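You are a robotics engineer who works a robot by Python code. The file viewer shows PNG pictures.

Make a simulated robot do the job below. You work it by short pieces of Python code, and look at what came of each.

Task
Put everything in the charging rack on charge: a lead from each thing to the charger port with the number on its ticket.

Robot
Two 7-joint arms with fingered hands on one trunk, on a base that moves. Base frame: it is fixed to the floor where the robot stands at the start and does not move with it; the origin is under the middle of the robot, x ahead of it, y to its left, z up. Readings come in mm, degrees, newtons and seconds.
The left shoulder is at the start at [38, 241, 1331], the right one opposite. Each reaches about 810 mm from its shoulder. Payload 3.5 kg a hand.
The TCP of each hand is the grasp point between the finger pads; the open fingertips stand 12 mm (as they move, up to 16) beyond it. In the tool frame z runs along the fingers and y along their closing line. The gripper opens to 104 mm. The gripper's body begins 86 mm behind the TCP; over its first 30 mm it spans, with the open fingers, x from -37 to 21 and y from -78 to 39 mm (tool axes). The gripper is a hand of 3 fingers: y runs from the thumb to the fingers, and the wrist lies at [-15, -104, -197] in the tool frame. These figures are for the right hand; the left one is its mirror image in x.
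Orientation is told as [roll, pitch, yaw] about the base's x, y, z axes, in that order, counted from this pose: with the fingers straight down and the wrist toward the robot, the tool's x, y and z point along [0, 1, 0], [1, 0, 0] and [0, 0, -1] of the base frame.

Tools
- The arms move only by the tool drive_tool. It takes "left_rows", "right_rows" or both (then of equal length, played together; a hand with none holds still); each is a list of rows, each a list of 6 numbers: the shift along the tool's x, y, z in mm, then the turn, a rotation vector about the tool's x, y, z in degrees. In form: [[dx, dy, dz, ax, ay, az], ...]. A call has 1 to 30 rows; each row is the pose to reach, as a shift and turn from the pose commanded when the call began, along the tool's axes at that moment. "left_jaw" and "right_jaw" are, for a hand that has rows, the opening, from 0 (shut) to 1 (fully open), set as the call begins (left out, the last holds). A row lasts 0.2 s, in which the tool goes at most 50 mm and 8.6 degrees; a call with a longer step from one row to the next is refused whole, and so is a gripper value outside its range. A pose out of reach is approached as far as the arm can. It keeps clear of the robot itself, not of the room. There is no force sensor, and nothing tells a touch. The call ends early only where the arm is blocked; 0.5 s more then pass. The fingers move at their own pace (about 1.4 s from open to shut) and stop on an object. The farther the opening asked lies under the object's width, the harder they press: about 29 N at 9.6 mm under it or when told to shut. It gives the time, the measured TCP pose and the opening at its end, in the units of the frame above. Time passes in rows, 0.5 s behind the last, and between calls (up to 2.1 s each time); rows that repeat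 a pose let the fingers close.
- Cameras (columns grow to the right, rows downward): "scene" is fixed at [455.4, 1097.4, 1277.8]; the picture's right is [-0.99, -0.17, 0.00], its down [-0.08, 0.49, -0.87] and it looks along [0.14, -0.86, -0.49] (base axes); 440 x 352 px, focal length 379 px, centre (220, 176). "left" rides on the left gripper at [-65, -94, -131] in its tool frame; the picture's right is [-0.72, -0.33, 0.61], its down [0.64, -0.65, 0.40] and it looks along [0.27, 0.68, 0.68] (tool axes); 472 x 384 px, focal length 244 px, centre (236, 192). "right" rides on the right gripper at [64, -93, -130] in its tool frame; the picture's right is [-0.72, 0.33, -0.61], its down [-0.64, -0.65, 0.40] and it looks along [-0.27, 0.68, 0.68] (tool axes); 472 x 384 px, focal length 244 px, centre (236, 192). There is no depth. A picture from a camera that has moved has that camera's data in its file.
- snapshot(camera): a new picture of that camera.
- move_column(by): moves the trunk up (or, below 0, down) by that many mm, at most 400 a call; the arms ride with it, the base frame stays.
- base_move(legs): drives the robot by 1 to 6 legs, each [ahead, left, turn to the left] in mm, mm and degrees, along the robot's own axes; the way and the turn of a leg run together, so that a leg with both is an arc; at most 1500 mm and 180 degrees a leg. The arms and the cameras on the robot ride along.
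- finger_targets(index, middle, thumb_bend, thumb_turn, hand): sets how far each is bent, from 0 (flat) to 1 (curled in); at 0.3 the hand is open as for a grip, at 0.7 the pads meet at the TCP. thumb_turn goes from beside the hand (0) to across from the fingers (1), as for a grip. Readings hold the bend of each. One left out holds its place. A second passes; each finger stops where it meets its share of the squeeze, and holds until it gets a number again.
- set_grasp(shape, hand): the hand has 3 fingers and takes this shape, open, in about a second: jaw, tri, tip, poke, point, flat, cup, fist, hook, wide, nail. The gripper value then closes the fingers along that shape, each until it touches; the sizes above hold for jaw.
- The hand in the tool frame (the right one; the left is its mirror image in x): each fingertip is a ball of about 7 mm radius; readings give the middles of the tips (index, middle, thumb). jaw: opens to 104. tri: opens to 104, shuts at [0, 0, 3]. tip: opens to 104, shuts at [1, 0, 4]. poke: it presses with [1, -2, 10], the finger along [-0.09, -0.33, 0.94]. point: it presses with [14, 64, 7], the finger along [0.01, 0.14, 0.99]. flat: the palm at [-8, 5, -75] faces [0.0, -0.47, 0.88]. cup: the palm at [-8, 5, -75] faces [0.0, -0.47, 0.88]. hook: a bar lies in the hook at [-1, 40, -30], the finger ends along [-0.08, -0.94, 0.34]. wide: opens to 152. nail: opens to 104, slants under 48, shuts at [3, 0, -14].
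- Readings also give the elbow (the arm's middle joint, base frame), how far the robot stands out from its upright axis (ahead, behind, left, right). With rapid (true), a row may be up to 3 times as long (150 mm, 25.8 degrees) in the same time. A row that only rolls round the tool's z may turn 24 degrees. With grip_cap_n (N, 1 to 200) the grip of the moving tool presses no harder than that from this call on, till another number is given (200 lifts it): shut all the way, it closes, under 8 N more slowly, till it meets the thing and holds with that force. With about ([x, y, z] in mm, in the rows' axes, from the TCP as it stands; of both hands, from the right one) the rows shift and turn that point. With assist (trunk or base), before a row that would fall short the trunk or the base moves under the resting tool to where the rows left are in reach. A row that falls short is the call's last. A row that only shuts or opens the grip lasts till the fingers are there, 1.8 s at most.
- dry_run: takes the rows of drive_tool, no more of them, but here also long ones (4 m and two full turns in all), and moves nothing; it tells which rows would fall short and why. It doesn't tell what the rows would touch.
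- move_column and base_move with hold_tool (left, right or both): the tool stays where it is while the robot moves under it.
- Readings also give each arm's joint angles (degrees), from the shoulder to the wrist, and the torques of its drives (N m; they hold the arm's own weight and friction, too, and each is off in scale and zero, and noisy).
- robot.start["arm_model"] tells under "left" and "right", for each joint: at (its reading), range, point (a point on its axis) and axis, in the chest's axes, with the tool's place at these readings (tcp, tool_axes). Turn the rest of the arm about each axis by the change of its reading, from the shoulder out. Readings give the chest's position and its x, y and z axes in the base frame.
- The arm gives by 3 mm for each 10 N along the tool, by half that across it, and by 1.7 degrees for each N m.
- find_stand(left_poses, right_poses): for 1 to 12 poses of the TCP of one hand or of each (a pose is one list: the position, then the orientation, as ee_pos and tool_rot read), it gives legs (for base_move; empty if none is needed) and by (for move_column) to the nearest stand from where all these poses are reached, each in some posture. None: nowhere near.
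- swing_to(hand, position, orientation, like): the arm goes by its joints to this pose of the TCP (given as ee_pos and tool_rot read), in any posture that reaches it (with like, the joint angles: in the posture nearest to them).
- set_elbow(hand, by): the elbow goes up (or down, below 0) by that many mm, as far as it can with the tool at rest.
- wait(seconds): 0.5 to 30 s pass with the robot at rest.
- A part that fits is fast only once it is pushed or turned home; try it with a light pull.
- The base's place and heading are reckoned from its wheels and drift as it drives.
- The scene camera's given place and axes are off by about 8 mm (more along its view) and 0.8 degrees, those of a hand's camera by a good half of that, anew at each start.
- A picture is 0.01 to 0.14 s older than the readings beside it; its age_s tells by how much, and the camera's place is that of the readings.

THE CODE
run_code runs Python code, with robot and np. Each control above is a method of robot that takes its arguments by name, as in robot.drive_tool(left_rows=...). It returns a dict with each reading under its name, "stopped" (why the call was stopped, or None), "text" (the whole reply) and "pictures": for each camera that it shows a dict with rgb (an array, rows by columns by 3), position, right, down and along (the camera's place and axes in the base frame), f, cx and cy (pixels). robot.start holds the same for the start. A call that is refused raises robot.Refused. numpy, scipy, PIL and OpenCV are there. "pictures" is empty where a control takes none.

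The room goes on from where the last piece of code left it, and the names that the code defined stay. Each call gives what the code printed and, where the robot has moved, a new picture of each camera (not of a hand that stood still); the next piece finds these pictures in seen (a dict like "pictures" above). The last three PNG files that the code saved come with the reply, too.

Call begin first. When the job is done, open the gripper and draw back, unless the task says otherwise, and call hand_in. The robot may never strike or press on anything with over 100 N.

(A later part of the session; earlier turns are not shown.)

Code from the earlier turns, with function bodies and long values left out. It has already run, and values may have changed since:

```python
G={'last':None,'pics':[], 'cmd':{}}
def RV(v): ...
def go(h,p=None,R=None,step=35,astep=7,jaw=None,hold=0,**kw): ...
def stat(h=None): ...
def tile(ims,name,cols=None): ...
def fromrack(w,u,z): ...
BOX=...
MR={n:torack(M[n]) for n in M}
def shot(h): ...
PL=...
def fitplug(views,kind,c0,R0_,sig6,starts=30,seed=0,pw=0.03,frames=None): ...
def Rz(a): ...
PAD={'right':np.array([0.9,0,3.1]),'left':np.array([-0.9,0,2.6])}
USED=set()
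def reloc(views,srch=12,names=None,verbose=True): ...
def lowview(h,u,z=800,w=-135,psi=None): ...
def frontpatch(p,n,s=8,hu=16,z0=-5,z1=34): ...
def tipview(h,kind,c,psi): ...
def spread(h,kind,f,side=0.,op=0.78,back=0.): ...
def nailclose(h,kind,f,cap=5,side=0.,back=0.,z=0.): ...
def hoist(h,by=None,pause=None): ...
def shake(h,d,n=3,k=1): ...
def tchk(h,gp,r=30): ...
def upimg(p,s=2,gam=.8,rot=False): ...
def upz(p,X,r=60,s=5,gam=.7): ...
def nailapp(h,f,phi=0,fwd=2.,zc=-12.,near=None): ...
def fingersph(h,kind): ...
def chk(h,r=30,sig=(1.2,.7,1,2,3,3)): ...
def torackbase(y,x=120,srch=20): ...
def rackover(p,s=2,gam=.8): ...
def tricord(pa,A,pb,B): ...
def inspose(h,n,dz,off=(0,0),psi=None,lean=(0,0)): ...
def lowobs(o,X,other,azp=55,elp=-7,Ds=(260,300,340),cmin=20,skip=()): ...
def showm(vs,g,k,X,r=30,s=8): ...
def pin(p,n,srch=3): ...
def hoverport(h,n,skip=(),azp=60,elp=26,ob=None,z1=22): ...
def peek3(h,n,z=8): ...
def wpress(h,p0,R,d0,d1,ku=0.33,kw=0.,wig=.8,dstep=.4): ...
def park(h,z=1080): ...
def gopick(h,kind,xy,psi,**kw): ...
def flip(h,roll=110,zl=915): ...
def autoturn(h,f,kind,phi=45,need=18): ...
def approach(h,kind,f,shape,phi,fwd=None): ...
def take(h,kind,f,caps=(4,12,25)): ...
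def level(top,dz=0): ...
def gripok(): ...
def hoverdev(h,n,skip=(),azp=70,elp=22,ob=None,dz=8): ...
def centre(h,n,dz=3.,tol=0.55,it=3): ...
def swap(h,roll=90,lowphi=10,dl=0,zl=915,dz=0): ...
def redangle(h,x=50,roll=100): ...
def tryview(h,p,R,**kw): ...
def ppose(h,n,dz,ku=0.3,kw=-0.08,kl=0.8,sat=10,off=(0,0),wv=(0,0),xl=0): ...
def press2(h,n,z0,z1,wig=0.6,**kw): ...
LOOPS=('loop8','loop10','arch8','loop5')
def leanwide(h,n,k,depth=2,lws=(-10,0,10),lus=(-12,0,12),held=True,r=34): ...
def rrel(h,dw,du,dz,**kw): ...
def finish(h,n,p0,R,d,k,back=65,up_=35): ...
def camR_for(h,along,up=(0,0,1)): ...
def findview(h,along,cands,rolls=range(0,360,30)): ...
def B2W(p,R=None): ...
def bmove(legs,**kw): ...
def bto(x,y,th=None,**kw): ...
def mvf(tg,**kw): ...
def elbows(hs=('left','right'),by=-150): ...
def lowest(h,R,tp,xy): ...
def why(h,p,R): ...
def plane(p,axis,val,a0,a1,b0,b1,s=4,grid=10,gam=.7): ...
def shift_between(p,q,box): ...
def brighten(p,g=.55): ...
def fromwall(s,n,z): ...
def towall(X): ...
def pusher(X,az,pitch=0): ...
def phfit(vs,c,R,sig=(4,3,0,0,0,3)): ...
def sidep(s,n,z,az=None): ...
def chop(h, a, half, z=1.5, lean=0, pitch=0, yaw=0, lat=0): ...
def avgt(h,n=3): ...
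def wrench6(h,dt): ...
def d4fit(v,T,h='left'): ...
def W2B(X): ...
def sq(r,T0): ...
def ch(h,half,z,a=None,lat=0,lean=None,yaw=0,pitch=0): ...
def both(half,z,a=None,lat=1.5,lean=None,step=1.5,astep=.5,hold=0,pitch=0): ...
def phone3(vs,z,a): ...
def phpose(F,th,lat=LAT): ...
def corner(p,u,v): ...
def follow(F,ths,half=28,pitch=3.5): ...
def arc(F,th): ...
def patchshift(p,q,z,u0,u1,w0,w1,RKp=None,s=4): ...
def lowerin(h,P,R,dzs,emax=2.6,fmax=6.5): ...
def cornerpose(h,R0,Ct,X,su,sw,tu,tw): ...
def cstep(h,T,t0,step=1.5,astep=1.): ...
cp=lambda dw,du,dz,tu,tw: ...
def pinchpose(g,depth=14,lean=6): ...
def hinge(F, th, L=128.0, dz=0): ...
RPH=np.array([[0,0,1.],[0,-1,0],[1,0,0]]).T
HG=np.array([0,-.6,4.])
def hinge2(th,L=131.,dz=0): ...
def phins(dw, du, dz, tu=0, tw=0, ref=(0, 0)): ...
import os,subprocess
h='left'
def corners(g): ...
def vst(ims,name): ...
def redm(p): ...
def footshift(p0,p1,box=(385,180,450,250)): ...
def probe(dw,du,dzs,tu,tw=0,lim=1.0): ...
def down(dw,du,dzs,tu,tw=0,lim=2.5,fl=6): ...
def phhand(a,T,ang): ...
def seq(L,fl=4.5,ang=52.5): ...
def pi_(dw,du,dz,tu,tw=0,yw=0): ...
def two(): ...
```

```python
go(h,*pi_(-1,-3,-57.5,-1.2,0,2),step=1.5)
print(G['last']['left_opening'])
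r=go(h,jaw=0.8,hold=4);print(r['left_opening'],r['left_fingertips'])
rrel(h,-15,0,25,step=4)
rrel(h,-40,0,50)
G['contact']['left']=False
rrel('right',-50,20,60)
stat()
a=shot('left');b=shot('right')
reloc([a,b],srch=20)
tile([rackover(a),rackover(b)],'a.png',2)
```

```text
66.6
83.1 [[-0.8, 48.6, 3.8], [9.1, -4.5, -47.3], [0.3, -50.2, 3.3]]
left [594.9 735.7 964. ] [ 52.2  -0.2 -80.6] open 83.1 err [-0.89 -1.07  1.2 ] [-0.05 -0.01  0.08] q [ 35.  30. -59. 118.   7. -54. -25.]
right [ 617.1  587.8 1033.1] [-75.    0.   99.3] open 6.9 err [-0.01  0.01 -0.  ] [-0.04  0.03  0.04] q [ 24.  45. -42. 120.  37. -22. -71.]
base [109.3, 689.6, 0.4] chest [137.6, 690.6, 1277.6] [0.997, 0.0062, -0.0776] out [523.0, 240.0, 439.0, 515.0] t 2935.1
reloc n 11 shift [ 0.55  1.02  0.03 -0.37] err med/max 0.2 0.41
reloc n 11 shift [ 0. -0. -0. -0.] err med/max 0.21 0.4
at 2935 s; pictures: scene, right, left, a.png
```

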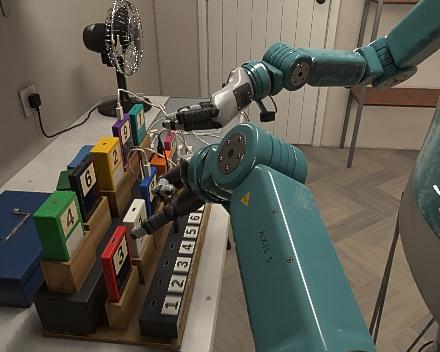

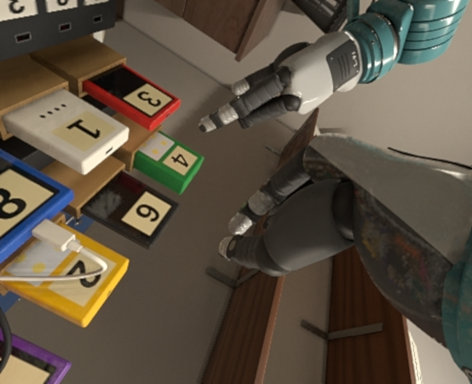

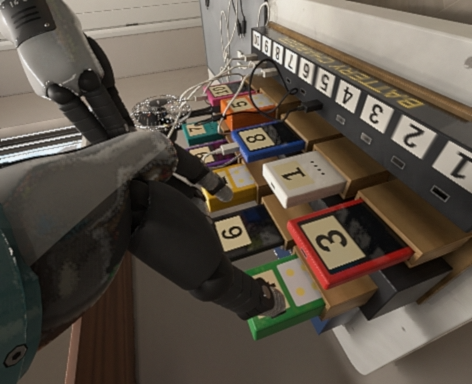

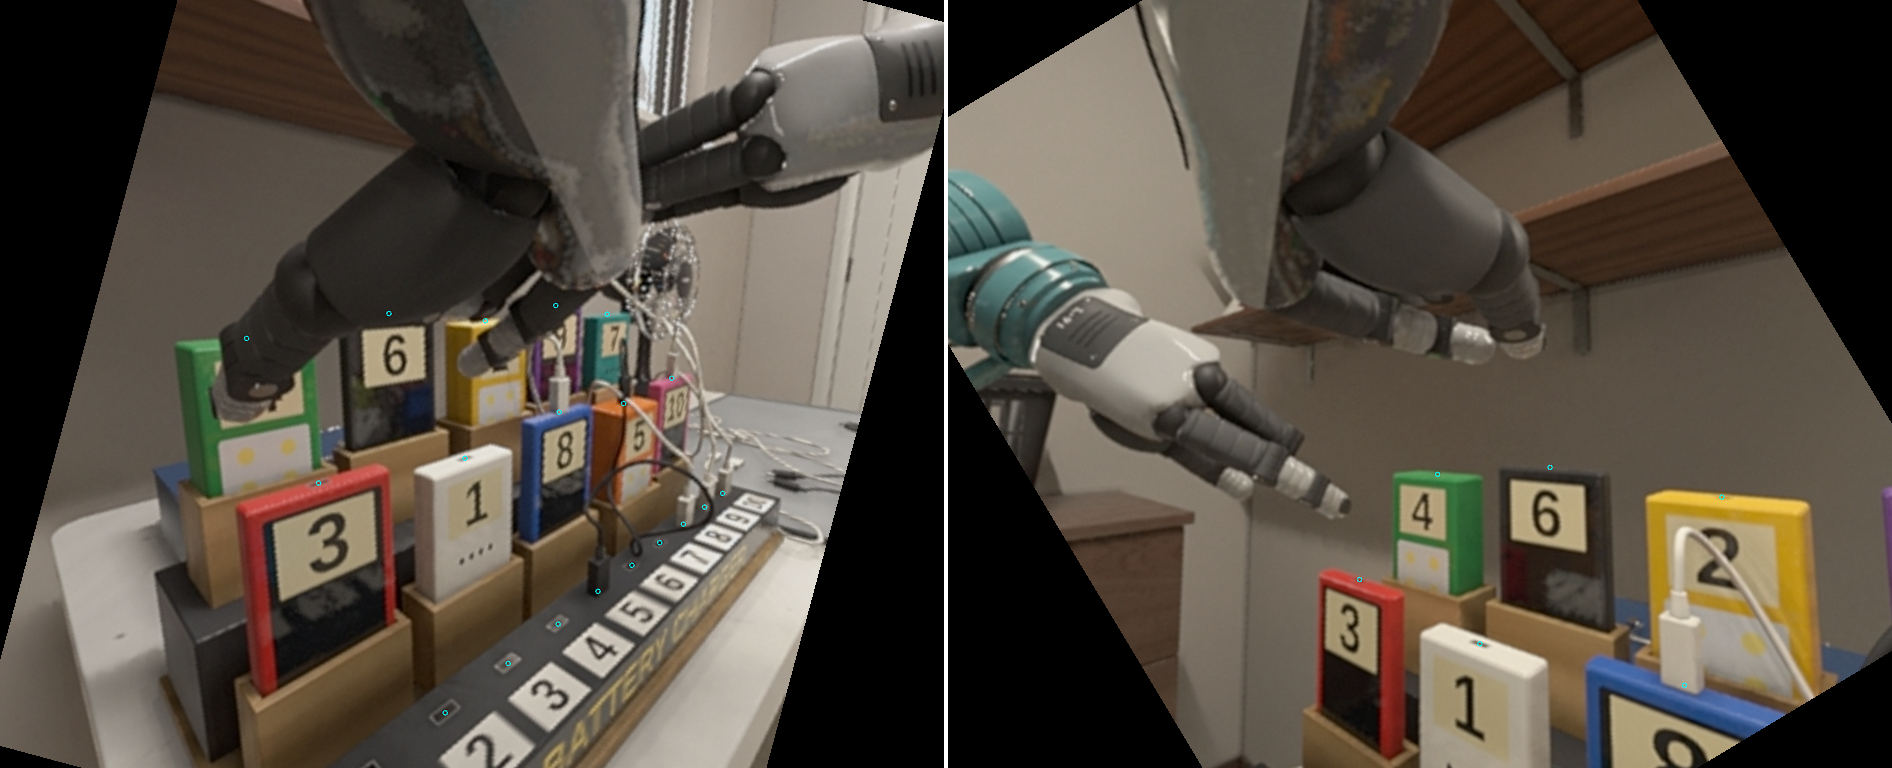

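View /workdir/lib29.py

```text
     1	
     2	def hoverport(h,n,skip=(),azp=60,elp=26,ob=None,z1=22):
     3	    o=OT[h];ps=inspose(h,n,4);w=hdir(RK['psi'])
     4	    ob=ob or obspose(o,port(n),ps,minel=18,maxel=42,azp=azp,elp=elp,cmin=22)
     5	    mv({h:[(ps[0]-60*w+[0,0,60],ps[1]),(ps[0]+[0,0,z1-4],ps[1])],o:[(ob[0]-40*w+[0,0,20],ob[1]),ob]},step=13,mn=3,skip=skip)
     6	    mv({h:inspose(h,n,10)},step=5,check=False);W8(.5)
     7	    g,vs=measure(h,n,sig=(.8,.7,.8,2,2,2));print(inhand(h,vs[0]['T'],g[0],g[1]));return g
     8	def peek3(h,n,z=8): 
     9	    X=port(n)+[0,0,z];return [over(shot(k),[],X,r=r,s=s,rot=True,gam=.6,segs=sockseg(n)) for k,r,s in ((h,36,6),(OT[h],24,9))]
    10	def wpress(h,p0,R,d0,d1,ku=0.33,kw=0.,wig=.8,dstep=.4):
    11	    w=hdir(RK['psi']);uu=-hdir(RK['psi']+90);path=[];N=max(6,int((d1-d0)/dstep))
    12	    P=lambda d:p0+[0,0,-d]+SG[h]*uu*ku*min(d,14)+w*kw*min(d,14)
    13	    for k in range(1,N+1):
    14	        d=d0+(d1-d0)*k/N;path.append((P(d)+wig*(w*np.cos(k*np.pi/3)+uu*np.sin(k*np.pi/3)),R))
    15	    r=play({h:path+[(P(d1),R)]});print(d1,'err',(G['meas'][h][0]-G['cmd'][h][0]).round(1),'F',wrench(h,np.array(r[h+'_joint torques'])-t0).round(0),r[h+'_fingertips'][0::2])
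    16	    return over(shot(h),[],port(n)+[0,0,12],r=30,s=7,rot=True,gam=.6,segs=sockseg(n))
    17	
    18	def park(h,z=1080):
    19	    b=G['last']['robot x, y, heading'];return np.array([b[0]+440,b[1]-SG[h]*260,z]),Rins(h,45,0)
    20	def gopick(h,kind,xy,psi,**kw):
    21	    o=OT[h];c=np.array([xy[0],xy[1],MATZ+4]);R=Rpick(h,psi,0);b=stand_for(h,c,R,**kw)
    22	    bb=G['last']['robot x, y, heading']
    23	    mv({o:park(o,1130),h:(np.array([bb[0]+480,bb[1]-SG[h]*110,1090]),Rpick(h,psi,10))},step=25)
    24	    base_to(*b);unflip(h)
    25	
    26	def autoturn(h,f,kind,phi=45,need=18):
    27	    o=OT[h];ch=chest();tp,tR=G['cmd'][o];L=[]
    28	    for dl in (0,-15,15,-30,30,-45,45):
    29	      for sh in ((0,0,0),(60,0,0),(0,-70,0),(0,70,0),(60,-70,0),(60,70,0),(-50,0,0),(0,0,60),(60,0,60)):
    30	        sh=np.array(sh,float);q,e=ik(o,tp+sh,Rz(dl)@tR,margin=3)
    31	        if e>1.5: continue
    32	        mt=qmargin(o,q);c=tp+sh+Rz(dl)@(f[0]-tp);Rp=Rz(dl)@f[1];R=graspR(h,Rp,phi,Rins(h,phi,0),kind)
    33	        q,e=ik(h,c,R,margin=3)
    34	        if e>1.5: continue
    35	        cl=clear(h,c,R)[0]
    36	        if cl<40: continue
    37	        m=qmargin(h,q);L.append((min(m,mt,need)-abs(dl)/20-np.linalg.norm(sh)/60-2*(dl!=0 or sh.any()),dl,sh,round(m),round(mt),round(azim(R[:,2]))))
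    38	    L.sort(key=lambda t:-t[0]);print(L[0]);b=L[0]
    39	    if b[1]==0 and not b[2].any(): return f,None
    40	    az=b[5];ps=(np.clip(az-30,-35,5),np.clip(az+30,-5,38))
    41	    f,vs=turn(h,f,b[1],b[2],psis=(-35,30) if h=='left' else (-25,35),kind=kind)
    42	    tile([over(p,[(kind,f[0],f[1])],r=26,s=6) for p in vs],'b.png');return f,vs
    43	
    44	def flip(h,roll=110,zl=915):
    45	    o=OT[h];swap(h,roll=roll,lowphi=10,zl=zl);I=chk(h);ft=G['last'][h+'_fingertips'];sep=ft[0][1]-ft[2][1];I.save('b.png')
    46	    if sep<17: raise Exception('grip lost')
    47	    letgo(o);W8(5);s=SG[o];vs=views(o,TOP(h)[0]-[0,0,520],(s*35,-s*30),up_=55);showviews(vs,r=60,s=4);return vs
    48	
    49	NEAR={}
    50	def autoturn(h,f,kind,phi=45,need=18):
    51	    o=OT[h];ch=chest();tp,tR=G['cmd'][o];L=[]
    52	    for dl in (0,-15,15,-30,30,-45,45):
    53	      for sh in ((0,0,0),(60,0,0),(0,-70,0),(0,70,0),(60,-70,0),(60,70,0),(-50,0,0),(0,0,60),(60,0,60)):
    54	        sh=np.array(sh,float);q,e=ik(o,tp+sh,Rz(dl)@tR,margin=3)
    55	        if e>1.5: continue
    56	        mt=qmargin(o,q);c=tp+sh+Rz(dl)@(f[0]-tp);Rp=Rz(dl)@f[1]
    57	        for k in (1,-1):
    58	            R=RB(h,Rp[:,0],k*Rp[:,1],phi);az=azim(np.cross(R[:,1],[0,0,1])*SG[h])
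    59	            if not -55<SG[h]*az<115: continue
    60	            q,e=ik(h,c,R,margin=3)
    61	            if e>1.5: continue
    62	            if clear(h,c,R)[0]<40: continue
    63	            m=qmargin(h,q);L.append((min(m,mt,need)-abs(dl)/20-np.linalg.norm(sh)/60-2*(dl!=0 or sh.any()),dl,sh,round(m),round(mt),round(az),R))
    64	    L.sort(key=lambda t:-t[0]);print(L[0][:6]);b=L[0];NEAR[h]=b[6]
    65	    if b[1]==0 and not b[2].any(): return f,None
    66	    f,vs=turn(h,f,b[1],b[2],psis=(-35,30) if h=='left' else (-25,35),kind=kind)
    67	    tile([over(p,[(kind,f[0],f[1])],r=26,s=6) for p in vs],'b.png');return f,vs
    68	def approach(h,kind,f,shape,phi,fwd=None):
    69	    near=NEAR.pop(h,None);near=Rins(h,phi,0) if near is None else near;R=graspR(h,f[1],phi,near,kind)
    70	    p=f[0]-(2 if fwd is None else fwd)*f[1][:,0]-R@PAD[h]
    71	    n=R[:,2]-f[1][:,0]*(f[1][:,0]@R[:,2]);n=unit(n)
    72	    p0,R0=G['cmd'][h];d0=(p0-f[0])*[1,1,0];d1=-55*n*[1,1,0];mid=f[0]+unit(unit(d0)+unit(d1)+1e-6)*70+[0,0,30]
    73	    mv({h:[(mid,R0@RV(.5*rv(R0.T@R))),(p-55*n,R)]})
    74	    if G['last'][h+'_shape']!=shape: upd(robot.set_grasp(shape=shape,hand=h))
    75	    grip(h,(PL[kind]['W']+17)/104);mv({h:(p,R)},step=8);W8(1);a=shot(h)
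    76	    g=fitplug([a],kind,f[0],f[1],[1.5,1.2,1.2,4*(kind!='B'),2.5,2.5],20);print('pred',inhand(h,a['T'],f[0],f[1]),'\nseen',inhand(h,a['T'],g[0],g[1]),g[2])
    77	    return g,over(a,[(kind,g[0],g[1])],r=32,s=5,gam=.8)
    78	def take(h,kind,f,caps=(4,12,25)):
    79	    HK[h]=kind;g,I=approach(h,kind,f,'tip',45);trim(h,g);I2=closeon(h,kind,g,caps);tile([I,I2],'a.png')
    80	
    81	def level(top,dz=0):
    82	    o=top;h=OT[o];s=SG[h];b=G['last']['robot x, y, heading'];c0=np.array([b[0]+525,b[1],dz]);Y=np.array([0,1.,0]);Z=np.array([0,0,1.])
    83	    mv({h:[(c0-s*50*Y+950*Z,Rins(h,45,0)),(c0-s*130*Y+1000*Z,None),(c0-s*140*Y+1050*Z,None),(c0-s*140*Y+1070*Z,Rins(h,45,4))],
    84	        o:[(c0+s*110*Y+1370*Z,rpy2R([-s*85,0,0])),(c0+s*170*Y+1220*Z,Rpick(o,-s*100,45)),(c0+s*170*Y+1110*Z,Rpick(o,-s*150,45)),(c0+s*140*Y+1070*Z,Rins(o,45,4))]},step=22)
    85	def gripok():
    86	    for h in HELD:
    87	        ft=G['last'][h+'_fingertips'];print(h,ft[0],ft[2])
    88	        if ft[0][1]-ft[2][1]<(19 if HELD[h][0]!='B' else 17) or abs(ft[0][0]-ft[2][0])>3.6: raise Exception('grip doubtful '+h)
    89	def hoverdev(h,n,skip=(),azp=70,elp=22,ob=None,dz=8):
    90	    o=OT[h];ps=inspose(h,n,3)
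    91	    ob=ob or obspose(o,port(n),ps,azp=azp,elp=elp,cmin=25);print('apart',np.linalg.norm(ob[0]-ps[0]).round())
    92	    mv({h:[(ps[0]+[-15,0,90],ps[1]),(ps[0]+[0,0,25],ps[1])],o:[(ob[0]+[-15,0,70],ob[1]),ob]},step=14,mn=8,skip=skip)
    93	    mv({h:inspose(h,n,dz)},mn=0,step=5,skip=skip);W8(.5)
    94	    g,vs=measure(h,n,sig=(.8,.7,.8,2,2,2));print(inhand(h,vs[0]['T'],g[0],g[1]));return g,vs
    95	
    96	def centre(h,n,dz=3.,tol=0.55,it=3):
    97	    for i in range(it):
    98	        mv({h:inspose(h,n,dz)},step=2,mn=0,skip=tuple(BOX));g,vs=measure(h,n,sig=(.6,.6,.6,1.5,1.5,1.5),name='b.png');k=HELD[h][0]
    99	        e=torack(g[0]+g[1][:,0]*(PL[k]['L']/2+PL[k]['tl']))-MR[n];old=heldw(h)
   100	        adopt(h,avgpose([(g[0],g[1]),old[1:]],[.75,.25]))
   101	        if np.hypot(e[0],e[1])<tol: return True
   102	    return np.hypot(e[0],e[1])<1
   103	
   104	def swap(h,roll=90,lowphi=10,dl=0,zl=915,dz=0):
   105	    o=OT[h];s=SG[h];T=TOP(h,dl,roll,1420+dz);c=T[0];Y=np.array([0,1.,0]);Z=np.array([0,0,1.]);c0=c*[1,1,0]+dz*Z
   106	    up_=[(c0-s*90*Y+970*Z,Rins(h,35,0)),(c0-s*140*Y+1060*Z,Rpick(h,s*150,45)),(c0-s*150*Y+1190*Z,Rpick(h,s*100,45)),(c0-s*80*Y+1330*Z,rpy2R([s*85,0,dl])),T]
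   107	    dn=[(c0+s*110*Y+1390*Z,None),(c0+s*190*Y+1310*Z,rpy2R([-s*80,0,0])),(c0+s*200*Y+1170*Z,Rpick(o,-s*100,45)),(c0+s*140*Y+1020*Z,Rpick(o,-s*155,45)),(c0+s*15*Y+[-10,0,zl],Rins(o,lowphi,0))]
   108	    mv({h:up_,o:dn},step=22)
   109	def redangle(h,x=50,roll=100):
   110	    """at the rack: h goes up with its plug, the other hand brings its plug under it and lets go"""
   111	    o=OT[h];s=SG[h];b=G['last']['robot x, y, heading'];Y=np.array([0,1.,0]);Z=np.array([0,0,1.])
   112	    c0=np.array([b[0]+500,b[1],0]);mv({h:[(G['cmd'][h][0]+[-10,0,60],None),(c0-s*140*Y+1130*Z,Rins(h,45,4))],o:[(G['cmd'][o][0]+[-10,0,70],None),(c0+s*120*Y+1110*Z,Rins(o,45,4))]},step=15,skip=LOOPS,mn=0)
   113	    base_to(x,b[1]);T=TOP(h,0,roll,1480,520);c0=T[0]*[1,1,0]
   114	    mv({h:[(c0-s*150*Y+1250*Z,Rpick(h,s*100,45)),(c0-s*80*Y+1390*Z,rpy2R([s*85,0,0])),T],o:[(c0+s*110*Y+1080*Z,None),(c0+s*60*Y+1020*Z,None),(c0+s*15*Y+[5,0,985],Rins(o,45,0))]},step=18)
   115	    letgo(o);W8(5);vs=views(o,T[0]-[0,0,512],(-s*35,0,s*32),up_=55);showviews(vs,r=42,s=6);return vs
   116	
   117	def lean(h,n,depth,name='a.png'):
   118	    k=HELD[h][0];vs=[pin(shot(q),n) for q in (h,OT[h])];T=vs[0]['T'];Lc=PL[k]['L']/2+PL[k]['tl'];Rp=Rdown(RK['psi'])
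   119	    g=fitheld(vs,h,T,port(n)+[0,0,Lc-depth],Rp,(2,.8,.8,2,4,4));tip=g[0]+g[1][:,0]*Lc;a=(Rz(-RK['psi'])@g[1])[:,0]
   120	    e=torack(tip)-MR[n];c=torack(g[0])-MR[n];print('tip',e.round(1),'ctr',c.round(1),'lean(w,u) %.1f %.1f'%(np.degrees(a[0]),-np.degrees(a[1])),g[2],G['last'][h+'_fingertips'][0::2])
   121	    return e,c,[over(v,[(k,g[0],g[1])],port(n)+[0,0,12],r=r,s=s,rot=True,gam=.6,segs=sockseg(n)) for v,r,s in zip(vs,(30,21),(7,10))]
   122	
   123	def ppose(h,n,dz,ku=0.3,kw=-0.08,kl=0.8,sat=10,off=(0,0),wv=(0,0),xl=0):
   124	    ov=min(max(-dz-1,0),sat);lu=-SG[h]*kl*ov+xl;k=HELD[h][0];Lc=PL[k]['L']/2+PL[k]['tl']
   125	    return inspose(h,n,dz,np.array([kw*ov,SG[h]*ku*ov+Lc*np.sin(np.radians(lu))])+off+np.array(wv),lean=(0,lu))
   126	def press2(h,n,z0,z1,wig=0.6,**kw):
   127	    G['contact'][h]=True;path=[];k=0;dz=z0
   128	    if z0>0:
   129	        r=go(h,*inspose(h,n,1.5),step=1.5);PR['t0']=np.array(r[h+'_joint torques']);dz=1.5
   130	    else: path=interp(*G['cmd'][h],*ppose(h,n,z0,**kw),0.7,1)
   131	    while dz>z1+1e-6:
   132	        dz=max(dz-0.5,z1);k+=1;w=wig if dz<-0.4 else 0
   133	        path.append(ppose(h,n,dz,wv=w*np.array([np.cos(k*np.pi/3),np.sin(k*np.pi/3)]),**kw))
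   134	    path+=[ppose(h,n,z1,**kw)]
   135	    r=play({h:path});print('dz',z1,'err',(G['meas'][h][0]-G['cmd'][h][0]).round(1),'F',wrench(h,np.array(r[h+'_joint torques'])-PR['t0']).round(0))
   136	
   137	def leanwide(h,n,k,depth=2,lws=(-10,0,10),lus=(-12,0,12),held=True,r=34):
   138	    vs=[pin(shot(q),n) for q in (h,OT[h])];T=vs[0]['T'];res=[];Lc=PL[k]['L']/2+PL[k]['tl']
   139	    for lw in lws:
   140	        for lu in lus:
   141	            Rp=RV(-lw*hdir(RK['psi']+90)-lu*hdir(RK['psi']))@Rdown(RK['psi']);c=port(n)-[0,0,depth]-Lc*Rp[:,0]
   142	            res.append(fitheld(vs,h,T,c,Rp,(1.5,.7,.7,3,4,4),15) if held else fitplug(vs,k,c,Rp,(1.5,.7,.7,3*(k!='B'),4,4),12))
   143	    g=max(res,key=lambda g:g[2]);Rr=Rz(-RK['psi'])@g[1];a=Rr[:,0];wd=Rr[:,1]*np.sign(Rr[1,1])
   144	    print('tip',(torack(g[0]+Lc*g[1][:,0])-MR[n]).round(1),'ctr',(torack(g[0])-MR[n]).round(1),'lean(w,u) %.1f %.1f yaw %.1f'%(np.degrees(a[0]),-np.degrees(a[1]),np.degrees(-wd[0])),g[2],inhand(h,T,g[0],g[1]))
   145	    showm(vs,g,k,port(n)+[0,0,16],r=r);return g
   146	def rrel(h,dw,du,dz,**kw): return rel(h,dw*hdir(RK['psi'])-du*hdir(RK['psi']+90)+[0,0,dz],**kw)
   147	
   148	def finish(h,n,p0,R,d,k,back=65,up_=35):
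   149	    go(h,p0+[0,0,-d],R,step=1.5);print('unloaded',(G['meas'][h][0]-G['cmd'][h][0]).round(1))
   150	    grip(h,(PL[k]['W']+10)/104,grip_cap_n=200);G['contact'][h]=False;HELD.pop(h,None);USED.add(n);savest();p1=G['cmd'][h][0];w=hdir(RK['psi'])
   151	    mv({h:[(p1-.42*back*w+[0,0,up_*.45],None),(p1-back*w+[0,0,up_],None)]},step=8,check=False);grip(h,0.06)
   152	    vs=[shot(q) for q in (h,OT[h])];g=seated(n,vs)
   153	    return [over(v,[],port(n)+[0,0,12],r=r,s=s,rot=True,gam=.6) for v,r,s in zip(vs,(30,21),(7,10))]
   154	
```

View /workdir/lib28.py

```text
     1	
     2	def swap(h,roll=90,lowphi=10,dl=0,zl=915):
     3	    o=OT[h];s=SG[h];T=TOP(h,dl,roll);c=T[0];Y=np.array([0,1.,0]);Z=np.array([0,0,1.]);c0=c*[1,1,0]
     4	    up_=[(c0-s*90*Y+970*Z,Rins(h,35,0)),(c0-s*140*Y+1060*Z,Rpick(h,s*150,45)),(c0-s*150*Y+1190*Z,Rpick(h,s*100,45)),(c0-s*80*Y+1330*Z,rpy2R([s*85,0,dl])),T]
     5	    dn=[(c0+s*110*Y+1390*Z,None),(c0+s*190*Y+1310*Z,rpy2R([-s*80,0,0])),(c0+s*200*Y+1170*Z,Rpick(o,-s*100,45)),(c0+s*140*Y+1020*Z,Rpick(o,-s*155,45)),(c0+s*15*Y+[-10,0,zl],Rins(o,lowphi,0))]
     6	    mv({h:up_,o:dn},step=22)
     7	def upimg(p,s=2,gam=.8,rot=False):
     8	    a=np.asarray(p['rgb']).astype(np.uint8);a=(255*(a/255.)**gam).astype(np.uint8);I=Image.fromarray(a).resize((a.shape[1]*s,a.shape[0]*s),Image.BICUBIC)
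     9	    return I.rotate(-upright(p),Image.BICUBIC,expand=True) if rot else I
    10	def upz(p,X,r=60,s=5,gam=.7):
    11	    u,v=proj(p,X) if len(X)==3 else X
    12	    return zoom(p,u,v,r,s,gam=gam,ticks=0).rotate(-upright(p),Image.BICUBIC)
    13	def nailapp(h,f,phi=0,fwd=2.,zc=-12.,near=None):
    14	    R=graspR(h,f[1],phi,Rins(h,phi,0) if near is None else near,'B');p=f[0]-fwd*f[1][:,0]-R@np.array([SG[h]*3.,-.5,zc])
    15	    n=unit(R[:,2]-f[1][:,0]*(f[1][:,0]@R[:,2]));mv({h:(p-65*n,R)})
    16	    if G['last'][h+'_shape']!='nail': upd(robot.set_grasp(shape='nail',hand=h))
    17	    grip(h,0.25,grip_cap_n=200);mv({h:(p,R)},step=8);W8(1);a=shot(h)
    18	    g=fitplug([a],'B',f[0],f[1],[1.5,1.2,1.2,0,1.5,1.5],20);T=a['T'];print('pred',T[1].T@(f[0]-T[0]),'seen',T[1].T@(g[0]-T[0]),g[2],G['last'][h+'_fingertips'][0::2])
    19	    return g,over(a,[('B',g[0],g[1])],r=32,s=5,gam=.7)
    20	def fingersph(h,kind):
    21	    s=SG[h];w=PL[kind]['W']/2;L=[];sh=G['last'][h+'_shape'];xs=[9,-8.5] if sh=='tri' else [1.]
    22	    if sh=='nail':
    23	        for t in range(0,24,3): L.append([s*3.5,-2+w+5.3+.95*t,-14.2-.25*t,7.3]);L.append([s*3.,-2-w-5.7-.97*t,-15+.1*t,7.8+t*.05])
    24	        for t in np.linspace(0,1,10): L.append([s*2,-w-32-t*6,-16-t*45,10+t*7])
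    25	        return np.array(L)
    26	    for x in xs:
    27	        for t in range(0,50,4): L.append([s*x,w+4.5+.45*t,3.3-.89*t,7.6+t*.04])
    28	    for t in range(0,24,3): L.append([s*.3,-w-6-.66*t,2.8-.75*t,8.8+t*.06])
    29	    for t in np.linspace(0,1,10): L.append([0,-w-21-t*14,-14-t*45,11+t*6])
    30	    return np.array(L)
    31	def chk(h,r=30,sig=(1.2,.7,1,2,3,3)):
    32	    v=shot(h);k,c,R=heldw(h,v['T']);g=fitheld([v],h,v['T'],c,R,sig);T=v['T'];HELD[h]=(k,T[1].T@(g[0]-T[0]),T[1].T@g[1])
    33	    print(h,k,HELD[h][1].round(1),HELD[h][2][:,0].round(2),g[2],G['last'][h+'_fingertips'][0::2]);return over(v,[heldw(h,T)],r=r,s=5,gam=.7)
    34	
    35	def torackbase(y,x=120,srch=20):
    36	    b=G['last']['robot x, y, heading'];base_to(70,b[1]);base_to(70,y);base_to(x,y,hold_tool='both')
    37	    vs=[shot('left'),shot('right')];reloc(vs,srch);print(RK);return vs
    38	def rackover(p,s=2,gam=.8):
    39	    I=upimg(p,s,gam);d=ImageDraw.Draw(I)
    40	    for n in MR:
    41	        if (port(n)-p['position'])@p['along']>0:
    42	            u,v=proj(p,port(n))*s;d.ellipse([u-2,v-2,u+2,v+2],outline=(0,255,255))
    43	    return I.rotate(-upright(p),Image.BICUBIC)
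    44	
    45	DPSI={'left':0,'right':0}
    46	def inspose(h,n,dz,off=(0,0),psi=None,lean=(0,0)):
    47	    k,c,Rp=HELD[h];ps=RK['psi']+(DPSI[h] if k=='B' else 0) if psi is None else psi;phi=np.degrees(np.arctan2(Rp[2,0],SG[h]*Rp[0,0]))
    48	    Rs=[Rdown(a)@Rp.T for a in (ps,ps+180)];R=min(Rs,key=lambda R:np.linalg.norm(rv(R.T@Rins(h,phi,ps))))
    49	    if k=='B':
    50	        R_=Rins(h,phi,ps);a=R_@Rp[:,0];ax=np.cross(a,[0,0,-1]);R=RV(unit(ax+1e-12)*np.degrees(np.arcsin(np.linalg.norm(ax))))@R_
    51	    R=RV(-lean[0]*hdir(RK['psi']+90)-lean[1]*hdir(RK['psi']))@R
    52	    tip=fromrack(MR[n][0]+off[0],MR[n][1]+off[1],MR[n][2]+dz)
    53	    return tip-R@(c+Rp[:,0]*(PL[k]['L']/2+PL[k]['tl'])),R
    54	def lowobs(o,X,other,azp=55,elp=-7,Ds=(260,300,340),cmin=20,skip=()):
    55	    L=[];s=SG[o]
    56	    for phi in (0,15,30,45):
    57	      for dps in (-15,0,15,30,45):
    58	        R=Rins(o,phi,RK['psi']+s*dps)
    59	        for D in Ds:
    60	          for uv in [(a,b) for a in (140,170,200,230,260) for b in (70,100,130,160,190)]:
    61	            if uv[0]>215 and uv[1]>130: continue
    62	            p=look(o,X,R,D,(uv[0] if s>0 else 472-uv[0],uv[1]));cam=p+R@MOUNT[o][0];el=np.degrees(np.arcsin(unit(cam-X)[2]))
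    63	            if abs(el-elp)>7: continue
    64	            c=clear(o,p,R,skip)[0]
    65	            if c<cmin: continue
    66	            d=hh(p,R,*other) if o=='left' else hh(*other,p,R)
    67	            if d<35: continue
    68	            az=s*(azim(X-cam)-RK['psi']);sc=-D/40-abs(az-azp)/8-abs(el-elp)/4+min(d,80)/40+min(c,50)/25-np.hypot(uv[0]-236,uv[1]-192)/120
    69	            L.append((sc,p,R,el,az,D,c,d,phi,dps,uv[0],uv[1]))
    70	    L.sort(key=lambda t:-t[0])
    71	    for b in L[:25]:
    72	        if ik(o,b[1],b[2],margin=8)[1]<1.5: print('obs',torack(b[1]).round(0),'el,az,D,clr,hh,phi,dps,uv',[round(float(x)) for x in b[3:]]);return b[1],b[2]
    73	    raise Exception('no observer pose %d'%len(L))
    74	def showm(vs,g,k,X,r=30,s=8): tile([over(v,[(k,g[0],g[1])],X,r=r if i==0 else int(r*.6),s=s if i==0 else int(s/.6),rot=True,gam=.7,pts=[port(n)]) for i,v in enumerate(vs)],'a.png')
    75	
    76	LASTPIN={}
    77	_pin0=pin
    78	def pin(p,n,srch=3):
    79	    q=_pin0(p,n,srch)
    80	    if 'pinshift' in q: LASTPIN[(p['cam'],n)]=q['pinshift'];return q
    81	    if (p['cam'],n) in LASTPIN and 'pinshift' not in p:
    82	        sh=LASTPIN[(p['cam'],n)];q=dict(p);q['position']=p['position']+sh;q['pinshift']=sh
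    83	    return q
    84	
```

View /workdir/lib26.py

```text
     1	
     2	def tipview(h,kind,c,psi):
     3	    c=np.array([c[0],c[1],MATZ+PL[kind]['T']/2]);R=Rpick(h,psi,0)
     4	    if G['last'][h+'_shape']!='tip': upd(robot.set_grasp(shape='tip',hand=h))
     5	    mv({h:[(c+[0,0,120],R),(c+[0,0,40]-35*hdir(psi),R)]},jaw={h:(PL[kind]['W']+6)/104},mn=5,grip_cap_n=200);v=shot(h)
     6	    f=fitplug([v],kind,c,Rflat(psi),[3,3,0,0,0,6],40);print('plug',f[0],round(azim(f[1][:,0]),1),f[2]);return f,v
     7	def spread(h,kind,f,side=0.,op=0.78,back=0.):
     8	    psi=azim(f[1][:,0]);R=Rpick(h,psi,0);c=f[0]+side*f[1][:,1]-back*f[1][:,0];c[2]=MATZ+12.5
     9	    mv({h:(c+[0,0,20],R)},mn=-20,step=10);G['contact'][h]=True;r=go(h,c,R,step=3);print('err',(G['meas'][h][0]-G['cmd'][h][0]).round(1))
    10	    for o in np.arange(0.36,op+.01,0.14): grip(h,o)
    11	    rel(h,[0,0,40],step=10);G['contact'][h]=False
    12	def nailclose(h,kind,f,cap=5,side=0.,back=0.,z=0.):
    13	    psi=azim(f[1][:,0]);R=Rpick(h,psi,0);c=f[0]-back*f[1][:,0]+side*f[1][:,1];c[2]=MATZ+z;tg=c-R@np.array([SG[h]*2.5,-.5,-7.])
    14	    mv({h:(tg+[0,0,20],R)},mn=-20,step=10);go(h,tg+[0,0,4],R,step=4)
    15	    G['contact'][h]=True;t0=np.array(G['last'][h+'_joint torques'])
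    16	    for dz in (-1,-2.3,-3.6,-4.9):
    17	        r=go(h,tg+[0,0,dz],R,step=1.5);F=wrench(h,np.array(r[h+'_joint torques'])-t0)
    18	        if F[2]>3.5 or (G['meas'][h][0]-G['cmd'][h][0])[2]>2: break
    19	    print('touch',dz,'err',(G['meas'][h][0]-G['cmd'][h][0]).round(1),'F',F.round(0));v0=shot(h)
    20	    r=grip(h,0.0,grip_cap_n=cap);r=rel(h,[0,0,32-dz],step=8);G['contact'][h]=False;grip(h,0.0,grip_cap_n=13);v=shot(h)
    21	    g=fitplug([v],kind,f[0]+[0,0,31],f[1],[1.5,.6,2,6*(kind!='B'),5,5],20);print('in hand',(v['T'][1].T@(g[0]-v['T'][0])).round(1),(v['T'][1].T@g[1])[:,0].round(2),g[2],G['last'][h+'_fingertips'][0::2])
    22	    return [over(v0,[(kind,f[0],f[1])],r=32,s=5,gam=.7),over(v,[(kind,g[0],g[1])],r=32,s=5,gam=.7)]
    23	
```

View /workdir/lib24.py

```text
     1	
     2	def align(h,n,dz=3.5):
     3	    mv({h:inspose(h,n,dz)},step=2,mn=0,skip=tuple(BOX));g,vs=measure(h,n,sig=(.6,.6,.6,1.5,1.5,1.5),name=None);adopt(h,g)
     4	PR={}
     5	def press(h,n,z0,z1,ku=0.33,kw=-0.08,sat=10,wig=0.7,off=(0,0),show=True):
     6	    G['contact'][h]=True;path=[];k=0;dz=z0
     7	    if z0>0:
     8	        r=go(h,*inspose(h,n,1.5,off),step=1.5);PR['t0']=np.array(r[h+'_joint torques']);dz=1.5
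     9	    def o(dz): ov=min(max(-dz-1,0),sat);return np.array([kw*ov,SG[h]*ku*ov])+off
    10	    while dz>z1+1e-6:
    11	        dz=max(dz-0.5,z1);k+=1;w=wig if dz<-0.4 else 0
    12	        path.append(inspose(h,n,dz,o(dz)+w*np.array([np.cos(k*np.pi/3),np.sin(k*np.pi/3)])))
    13	    path+=[inspose(h,n,z1,o(z1))]
    14	    r=play({h:path});print('dz',z1,'err',(G['meas'][h][0]-G['cmd'][h][0]).round(1),'F',wrench(h,np.array(r[h+'_joint torques'])-PR['t0']).round(0))
    15	    if show: return peek2(h,n)
    16	def release(h,n,zn,back=60,up_=25):
    17	    c=G['cmd'][h];t=inspose(h,n,zn);play({h:interp(*c,*t,1.5)});print('unloaded err',(G['meas'][h][0]-G['cmd'][h][0]).round(1))
    18	    grip(h,(PL[HELD[h][0]]['W']+14)/104,grip_cap_n=200);G['contact'][h]=False;HELD.pop(h);USED.add(n);p0=G['cmd'][h][0];w=hdir(RK['psi'])
    19	    mv({h:[(p0-.45*back*w+[0,0,up_*.5],None),(p0-back*w+[0,0,up_],None)]},step=10,check=False);grip(h,0.06);savest();return peek2(h,n)
    20	
    21	def savest():
    22	    pickle.dump(dict(MR=MR,MOUNT=MOUNT,NOM=NOM,RK=RK,CAM0=CAM0,PL=PL,USED=USED,TICK=TICK,PAD=PAD),open('/workdir/state.pkl','wb'))
    23	
```

View /workdir/lib27.py

```text
     1	
     2	def hoist(h,by=None,pause=None):
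     3	    o=OT[h];s=SG[h];p,R=G['cmd'][h];b=G['last']['robot x, y, heading']
     4	    mv({h:([min(p[0],770)-10,p[1],930],Rpick(h,s*90,25))},step=15,mn=0)
     5	    ty=(p[1] if by is None else by)+s*30
     6	    base_to(160,ty,hold_tool=h);T=TOP(h)
     7	    if G['last'][o+'_shape']!='tip': upd(robot.set_grasp(shape='tip',hand=o))
     8	    mv({o:[(T[0]*[1,1,0]+[-30,s*280,1060],Rpick(o,-s*150,45)),(T[0]*[1,1,0]+[-70,s*170,980],Rins(o,45,0))],h:[(T[0]*[1,1,0]+[40,0,1100],rpy2R([s*60,0,-s*10])),(T[0]*[1,1,0]+[25,0,1250],rpy2R([s*85,0,0]))]},step=22,jaw={o:0.06})
     9	    mv({h:T},step=10);W8(7);print('top open',G['last'][h+'_opening'],G['last'][h+'_fingertips'][0::2])
    10	    return views(o,T[0]-[0,0,522],(-s*35,s*30),up_=55)
    11	
```

View /workdir/lib25.py

```text
     1	
     2	def seated(n,vs,kind=None):
     3	    kind=kind or ('A' if n[0]=='p' else 'B' if n in ROUND else 'C');PL['_']=dict(PL[kind],tl=0.02,tw=0.02,tt=0.02)
     4	    c=port(n)+[0,0,PL[kind]['L']/2];g=fitplug(vs,'_',c,Rdown(RK['psi']),[1.5,.7,.7,0,1,1],15,pw=0.01)
     5	    e=torack(g[0])-torack(c);print(n,'seat offset (w,u,z)',e.round(1),g[2]);return g
     6	QN={'left':[45,45,-45,115,55,-55,-45],'right':[45,45,-45,115,55,-55,-45]}
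     7	def unflip(h):
     8	    q=G['last'][h+'_joint angles']
     9	    if q[5]>0 or abs(q[4])>120 or abs(q[6])>140:
    10	        swing(h,*G['cmd'][h],like=QN[h]);print('unflip',h,np.round(q),np.round(G['last'][h+'_joint angles']))
    11	
    12	def lowview(h,u,z=800,w=-135,psi=None):
    13	    R=Rins(h,10,RK['psi']-SG[h]*34 if psi is None else psi);cam=fromrack(w,u,z);return cam-R@MOUNT[h][0],R
    14	def frontpatch(p,n,s=8,hu=16,z0=-5,z1=34):
    15	    u=MR[n][1]+np.arange(-hu*s,hu*s)/s;z=MR[n][2]+np.arange(z1*s,z0*s,-1)/s;Z,U=np.meshgrid(z,u,indexing='ij')
    16	    kind='A' if n[0]=='p' else 'B' if n in ROUND else 'C'
    17	    I=Image.fromarray((255*(np.clip(warp(p,rackpts(np.full_like(U,MR[n][0]-PL[kind]['T']/2),U,Z))[0],0,255)/255)**.7).astype(np.uint8));d=ImageDraw.Draw(I)
    18	    for zz in (0,PL[kind]['L']): d.line([(0,(z1-zz)*s),(18,(z1-zz)*s)],fill=(255,0,0));d.line([(I.width-18,(z1-zz)*s),(I.width,(z1-zz)*s)],fill=(255,0,0))
    19	    d.text((2,2),n,fill=(255,255,0));return I
    20	
```

```python
import ast
print(sorted(os.listdir('/workdir/runs'))[-10:],len(os.listdir('/workdir/runs')))
files=['/workdir/lib.py']+['/workdir/lib%d.py'%i for i in range(2,32)]
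DEFS={}
for fn in files:
    src=open(fn).read()
    try: t=ast.parse(src)
    except Exception as e: print(fn,e);continue
    for nd in t.body:
        if isinstance(nd,ast.FunctionDef): DEFS[nd.name]='# '+fn[9:]+'\n'+ast.get_source_segment(src,nd)
def dump(names,fn):open(fn,'w').write('\n'.join(DEFS.get(n,'# none '+n) for n in names))
dump('views showviews fitclick nailview survey stand_for trim closeon letgo turn obspose measure adopt mv TOP graspR RB Rins Rpick'.split(),'/workdir/d1.txt')
dump('clear base_to look fitplug fitheld over ortho inhand heldw grip peek2 swing column play hh'.split(),'/workdir/d2.txt')
print(BOX);print(PL);print(MR);print(USED,LOOPS,PAD)
```

```text
['start0'] 1
{'table': ([-80, -80, 690], [560, 1250, 750]), 'charger': ([-55, -30, 737], [14, 445, 792]), 'front': ([34, -30, 737], [76, 440, 903]), 'back': ([108, -30, 737], [160, 440, 977]), 'step': ([80, -30, 737], [175, 450, 830]), 'fan': ([230, 880, 737], [520, 1200, 1260]), 'wall': ([560, -2000, 0], [900, 3000, 3000]), 'loop10': ([0, 360, 790], [90, 458, 1000]), 'loop8': ([-5, 285, 790], [110, 330, 920]), 'p8': ([-5, 313, 790], [5, 331, 826]), 'p10': ([-5, 405, 790], [5, 423, 826]), 'd10plug': ([49, 392, 900], [59, 406, 937]), 'd8plug': ([49, 200, 900], [59, 214, 937]), 'arch8': ([48, 195, 900], [110, 260, 975]), 'd5plug': ([48, 296, 890], [60, 309, 950]), 'p5': ([-5, 175, 790], [5, 193, 826]), 'd9plug': ([126, 295, 975], [160, 310, 1020]), 'loop5': ([-45, 175, 790], [40, 290, 870]), 'p9': ([-5, 359, 790], [5, 377, 826])}
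{'A': {'W': 16, 'L': 24.7, 'T': 7.8, 'tw': 12, 'tt': 4.5, 'tl': 9.0}, 'C': {'W': 12.3, 'L': 24.7, 'T': 7.6, 'tw': 8.2, 'tt': 2.6, 'tl': 6.2}, 'B': {'W': 10.5, 'L': 24.6, 'T': 10.5, 'tw': 5.5, 'tt': 5.5, 'tl': 9.5, 'rnd': 1}, '_': {'W': 16, 'L': 24.7, 'T': 7.8, 'tw': 0.02, 'tt': 0.02, 'tl': 0.02}, 'PH': {'W': 72, 'L': 148, 'T': 13, 'tw': 0.02, 'tt': 0.02, 'tl': 0.02}, 'D4': {'W': 62, 'L': 140, 'T': 34, 'tw': 0.02, 'tt': 0.02, 'tl': 0.02}}
{'d1': array([ 53.98, 110.77, 889.93]), 'd2': array([130.94, 206.59, 964.98]), 'd3': array([ 53.96,  14.8 , 901.98]), 'd4': array([130.88,  14.77, 964.96]), 'd5': array([ 54.03, 302.63, 891.99]), 'd6': array([130.93, 110.7 , 974.93]), 'd7': array([131.05, 398.66, 962.94]), 'd8': array([ 53.99, 206.69, 902.05]), 'd9': array([130.96, 302.59, 974.96]), 'd10': array([ 54.03, 398.73, 902.01]), 'p1': array([  0.  ,   0.  , 789.96]), 'p2': array([ -0.03,  45.9 , 790.03]), 'p3': array([ -0.01,  91.92, 789.93]), 'p4': array([ -0.02, 137.87, 790.03]), 'p5': array([ -0.05, 183.86, 790.05]), 'p6': array([ -0.02, 229.8 , 790.02]), 'p7': array([ -0.01, 275.8 , 789.93]), 'p8': array([ -0.02, 321.82, 790.04]), 'p9': array([  0.01, 367.76, 789.95]), 'p10': array([ -0.  , 413.77, 790.1 ])}
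{'d8', 'd5', 'p5', 'p8', 'd9', 'p9', 'p10', 'd10'} ('loop8', 'loop10', 'arch8', 'loop5') {'right': array([0.5, 0. , 3.6]), 'left': array([-0.5,  0. ,  3.3])}
at 2935 s; pictures: none, as the robot has not moved
```

View /workdir/d1.txt

```text
     1	# lib19.py
     2	def views(h,X,psis,**kw):
     3	    vs=[]
     4	    for ps in psis:
     5	        for k in (1,.75,.5):
     6	            try: mv({h:viewpose(h,X,ps*k,**kw)});break
     7	            except Exception as e:
     8	                if k==.5 or not str(e).startswith(('dry','hands','clear')): raise
     9	        W8(1.5);vs.append(shot(h))
    10	    return vs
    11	# lib19.py
    12	def showviews(vs,r=55,s=4):
    13	    tile([zoom(p,190 if p['cam']=='right' else 282,275,r,s,ticks=10,gam=.8) for p in vs],'a.png')
    14	# lib19.py
    15	def fitclick(vs,kind,rear,front,name='a.png'):
    16	    A,e1=tri([(p,*u) for p,u in zip(vs,rear)]);B,e2=tri([(p,*u) for p,u in zip(vs,front)]);k=0 if kind=='B' else 1
    17	    res=[fitplug(vs,kind,(A+B)/2,frame(B-A,r),[1.5,1.2,1.2,12*k,5,5],10,pw=0.02) for r in (range(0,180,30) if k else [0,0])]
    18	    c,R,sc=max(res,key=lambda r:r[2]);f=fitplug(vs,kind,c,R,[1,1,1,6*k,3,3],14,pw=0.01)
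    19	    n=f[1][:,2]*np.sign(f[1][0,2]);print(kind,'L %.1f'%np.linalg.norm(B-A),e1,e2,'c',f[0],'axis',f[1][:,0],'az %.0f'%azim(n),[float(r[2]) for r in res],f[2])
    20	    if name: tile([over(p,[(kind,f[0],f[1])],r=26,s=6) for p in vs],name)
    21	    return f
    22	# lib20.py
    23	def nailview(h,kind,c,psi):
    24	    c=np.array([c[0],c[1],MATZ+PL[kind]['T']/2]);R=Rpick(h,psi,0)
    25	    if G['last'][h+'_shape']!='nail': upd(robot.set_grasp(shape='nail',hand=h))
    26	    mv({h:[(c+[0,0,110],R),(c+[0,0,25]-30*hdir(psi),R)]},jaw={h:(PL[kind]['W']+10)/104},mn=5);v=shot(h)
    27	    f=fitplug([v],kind,c,Rflat(psi),[3,3,0,0,0,6],40);print('plug',f[0],round(azim(f[1][:,0]),1),f[2]);return f,v
    28	# lib23.py
    29	def survey(hs=('left',),box=(560,920,-370,270),s=1.8):
    30	    for k,nm in zip(hs,('a.png','b.png')): ortho(shot(k),*box,750,s,50,nm)
    31	# lib19.py
    32	def stand_for(h,p,R,xs=(240,300),dys=(-60,40,140,240,340),ths=(0,)):
    33	    b0=G['last']['robot x, y, heading'];L=[]
    34	    for th in ths:
    35	      for x in xs:
    36	        for dy in dys:
    37	            b=(x,p[1]+SG[h]*dy,th);m,q=bestq(h,p,R,chest_at(b),3)
    38	            L.append((min(m,22)-np.hypot(b[0]-b0[0],b[1]-b0[1])/80-abs(th)/10,m,b,q))
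    39	    L.sort(key=lambda t:-t[0]);print('stand',L[0][1:]);return L[0][2]
    40	# lib23.py
    41	def trim(h,g,fwd=2.,phi=45,k=0.5):
    42	    p0,Ra=G['cmd'][h];Rn=graspR(h,g[1],phi,Ra,HK.get(h,'A'));R=Ra@RV(k*rv(Ra.T@Rn));go(h,g[0]-fwd*g[1][:,0]-R@PAD[h],R,step=3)
    43	# lib21.py
    44	def closeon(h,kind,g,caps=(5,200)):
    45	    T=G['cmd'][h];HELD[h]=(kind,T[1].T@(g[0]-T[0]),T[1].T@g[1])
    46	    for cap in caps: grip(h,0.0,grip_cap_n=cap);W8(.5)
    47	    v=ownfit(h,(1.5,.5,1,2,2,3));print(G['last'][h+'_opening'],G['last'][h+'_fingertips'])
    48	    return over(v,[heldw(h,v['T'])],r=32,s=5,gam=.8)
    49	# lib22.py
    50	def letgo(o):
    51	    grip(o,0.35,grip_cap_n=200);p,R=G['cmd'][o];HELD.pop(o,None)
    52	    mv({o:(p-60*unit(R[:,2]*[1,1,0]),R)},step=10)
    53	    if G['last'][o+'_shape']!='tip': upd(robot.set_grasp(shape='tip',hand=o))
    54	    grip(o,0.06)
    55	# lib23.py
    56	def turn(h,f,dl,shift=(0,0,0),psis=(-35,30),kind='C'):
    57	    o=OT[h];tp,tR=G['cmd'][o];sh=np.array(shift,float)
    58	    mv({h:viewpose(h,f[0],0,d=120,up_=55)})
    59	    mv({o:(tp+sh,Rz(dl)@tR)},step=8,astep=3);W8(6)
    60	    c=tp+sh+Rz(dl)@(f[0]-tp);Rp=Rz(dl)@f[1];vs=views(h,c,psis,up_=55)
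    61	    g=fitplug(vs,kind,c,Rp,[4,4,4,8*(kind!='B'),5,5],90,pw=0.01);g=fitplug(vs,kind,g[0],g[1],[1,1,1,5*(kind!='B'),3,3],14,pw=0.01)
    62	    print(g[0]-c,rv(Rp.T@g[1]),g[2]);return g,vs
    63	# lib18.py
    64	def obspose(o,X,other,minel=10,maxel=35,zmin=0,azp=80,elp=20,phis=(10,30,45,60),cmin=35):
    65	    L=[];s=SG[o]
    66	    for phi in phis:
    67	      for dps in (0,15,30,45,60):
    68	        R=Rins(o,phi,RK['psi']+s*dps)
    69	        for D in (230,270,320):
    70	          for uv in ((200,150),(170,170),(200,110),(160,130),(150,200),(230,130),(170,240),(170,290)):
    71	            p=look(o,X,R,D,(uv[0] if s>0 else 472-uv[0],uv[1]));cam=p+R@MOUNT[o][0];el=np.degrees(np.arcsin(unit(cam-X)[2]))
    72	            if not minel<el<maxel or p[2]<zmin: continue
    73	            c=clear(o,p,R)[0]
    74	            if c<cmin: continue
    75	            d=hh(p,R,*other) if o=='left' else hh(*other,p,R)
    76	            if d<40: continue
    77	            ls=los(cam,X+[0,0,2],OT[o],*other)
    78	            if ls<2 or not boxlos(cam,X+[0,0,1.5]): continue
    79	            az=s*(azim(X-cam)-RK['psi']);sc=-D/40-abs(az-azp)/12-abs(el-elp)/8+min(d,80)/40-abs(dps)/40+min(ls,6)/3
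    80	            L.append((sc,p,R,el,az,D,c,d,ls,phi,dps))
    81	    L.sort(key=lambda t:-t[0])
    82	    for b in L[:25]:
    83	        if ik(o,b[1],b[2],margin=8)[1]<1.5: print('obs',b[1],'el,az,D,clr,hh,los,phi,dps',[round(float(x)) for x in b[3:]]);return b[1],b[2]
    84	    raise Exception('no observer pose %d'%len(L))
    85	# lib14.py
    86	def measure(h,n,name='a.png',obs=True,dopin=True,sig=(1.2,1,1.2,3,4,4),vs=None):
    87	    vs=vs or [shot(h)]+([shot(OT[h])] if obs else [])
    88	    T=vs[0]['T'];k,c,R=heldw(h,T)
    89	    if dopin:
    90	        vs=[pin(p,n) for p in vs];sh=vs[0].get('pinshift',np.zeros(3));c=c+sh;T=(T[0]+sh,T[1])
    91	    g=fitheld(vs,h,T,c,R,sig);tip=g[0]+g[1][:,0]*(PL[k]['L']/2+PL[k]['tl']);e=torack(tip)-MR[n]
    92	    Rr=Rz(-RK['psi'])@g[1];a=Rr[:,0];wd=Rr[:,1]*np.sign(Rr[1,1])
    93	    print(n,'tip(w,u,z)',e.round(2),'pred',(torack(tippos(h))-MR[n]).round(1),'lean(w,u) %.1f %.1f yaw %.1f'%(np.degrees(a[0]),-np.degrees(a[1]),np.degrees(-wd[0])),'sc',g[2],'pins',[v.get('pinshift',np.zeros(1)).round(1).tolist() for v in vs])
    94	    if name: tile([over(v,[(k,g[0],g[1])],port(n)+[0,0,e[2]/2+7],r=25 if v['cam']==h else 17,s=8 if v['cam']==h else 12,rot=True,gam=.75,segs=sockseg(n)) for v in vs],name)
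    95	    return g,vs
    96	# lib12.py
    97	def adopt(h,g):
    98	    t,R=G['cmd'][h];HELD[h]=(HELD[h][0],R.T@(g[0]-t),R.T@g[1])
    99	# lib9.py
   100	def mv(tg,step=30,astep=6,mn=12,hmn=25,jaw=None,skip=(),check=True,**kw):
   101	    """tg: {hand:(p,R)} or {hand:[(p,R),...]}; checked, simultaneous move"""
   102	    W={h:(list(v) if isinstance(v,list) else [v]) for h,v in tg.items()};paths={h:[] for h in W};cur={h:G['cmd'][h] for h in W}
   103	    for i in range(max(len(v) for v in W.values())):
   104	        nx={}
   105	        for h,v in W.items():
   106	            p,R=v[min(i,len(v)-1)];nx[h]=(cur[h][0] if p is None else np.asarray(p,float),cur[h][1] if R is None else R)
   107	        n=max(len(interp(*cur[h],*nx[h],step,astep)) for h in W)
   108	        for h in W: paths[h]+=interp(*cur[h],*nx[h],n=n)
   109	        cur=nx
   110	    if check:
   111	        for h,pa in paths.items():
   112	            c=min((clear(h,a,b,skip) for a,b in pa),key=lambda t:t[0])
   113	            if c[0]<mn and c[0]<clear(h,*G['cmd'][h],skip)[0]-1: raise Exception('clearance %s %s'%(h,c))
   114	        n=len(list(paths.values())[0]);A=paths.get('left',[G['cmd']['left']]*n);B=paths.get('right',[G['cmd']['right']]*n)
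   115	        d=min(hh(*a,*b) for a,b in zip(A,B))
   116	        if d<hmn and d<hh(*G['cmd']['left'],*G['cmd']['right'])-1: raise Exception('hands %.0f'%d)
   117	        t=dryrows(paths)
   118	        if t: raise Exception('dry: '+t)
   119	    return play(paths,jaw,**kw)
   120	# lib22.py
   121	def TOP(h,dl=0,roll=90,z=1420,xr=530):
   122	    b=G['last']['robot x, y, heading'];return np.array([b[0]+xr,b[1]-SG[h]*30,z]),rpy2R([SG[h]*roll,0,dl])
   123	# lib10.py
   124	def graspR(h,Rp,phi,near,kind='A'):
   125	    if kind=='B': return RB(h,Rp[:,0],near[:,1],phi)
   126	    Rs=[RB(h,Rp[:,0],k*Rp[:,1],phi) for k in(1,-1)]
   127	    return min(Rs,key=lambda R:np.linalg.norm(rv(R.T@near)))
   128	# lib3.py
   129	def RB(h,axis,wdir,phi):
   130	    """tool rotation so that plug axis a=(s cos phi,0,sin phi) points along axis, tool y along wdir (s=+1 right, -1 left)"""
   131	    s=1 if h=='right' else -1; f=np.radians(phi)
   132	    a=np.array([s*np.cos(f),0,np.sin(f)]); y=np.array([0,1.,0])
   133	    A=unit(axis); W=unit(np.asarray(wdir,float)-A*(A@np.asarray(wdir,float)))
   134	    return np.array([A,W,np.cross(A,W)]).T@np.array([a,y,np.cross(a,y)])
   135	# lib3.py
   136	def Rins(h,phi=45,psi=4):
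   137	    s=1 if h=='right' else -1
   138	    return RB(h,[0,0,-1],s*hdir(psi+90),phi)
   139	# lib3.py
   140	def Rpick(h,psi,phi=45):
   141	    s=1 if h=='right' else -1
   142	    return RB(h,hdir(psi),-s*hdir(psi+90),phi)
```

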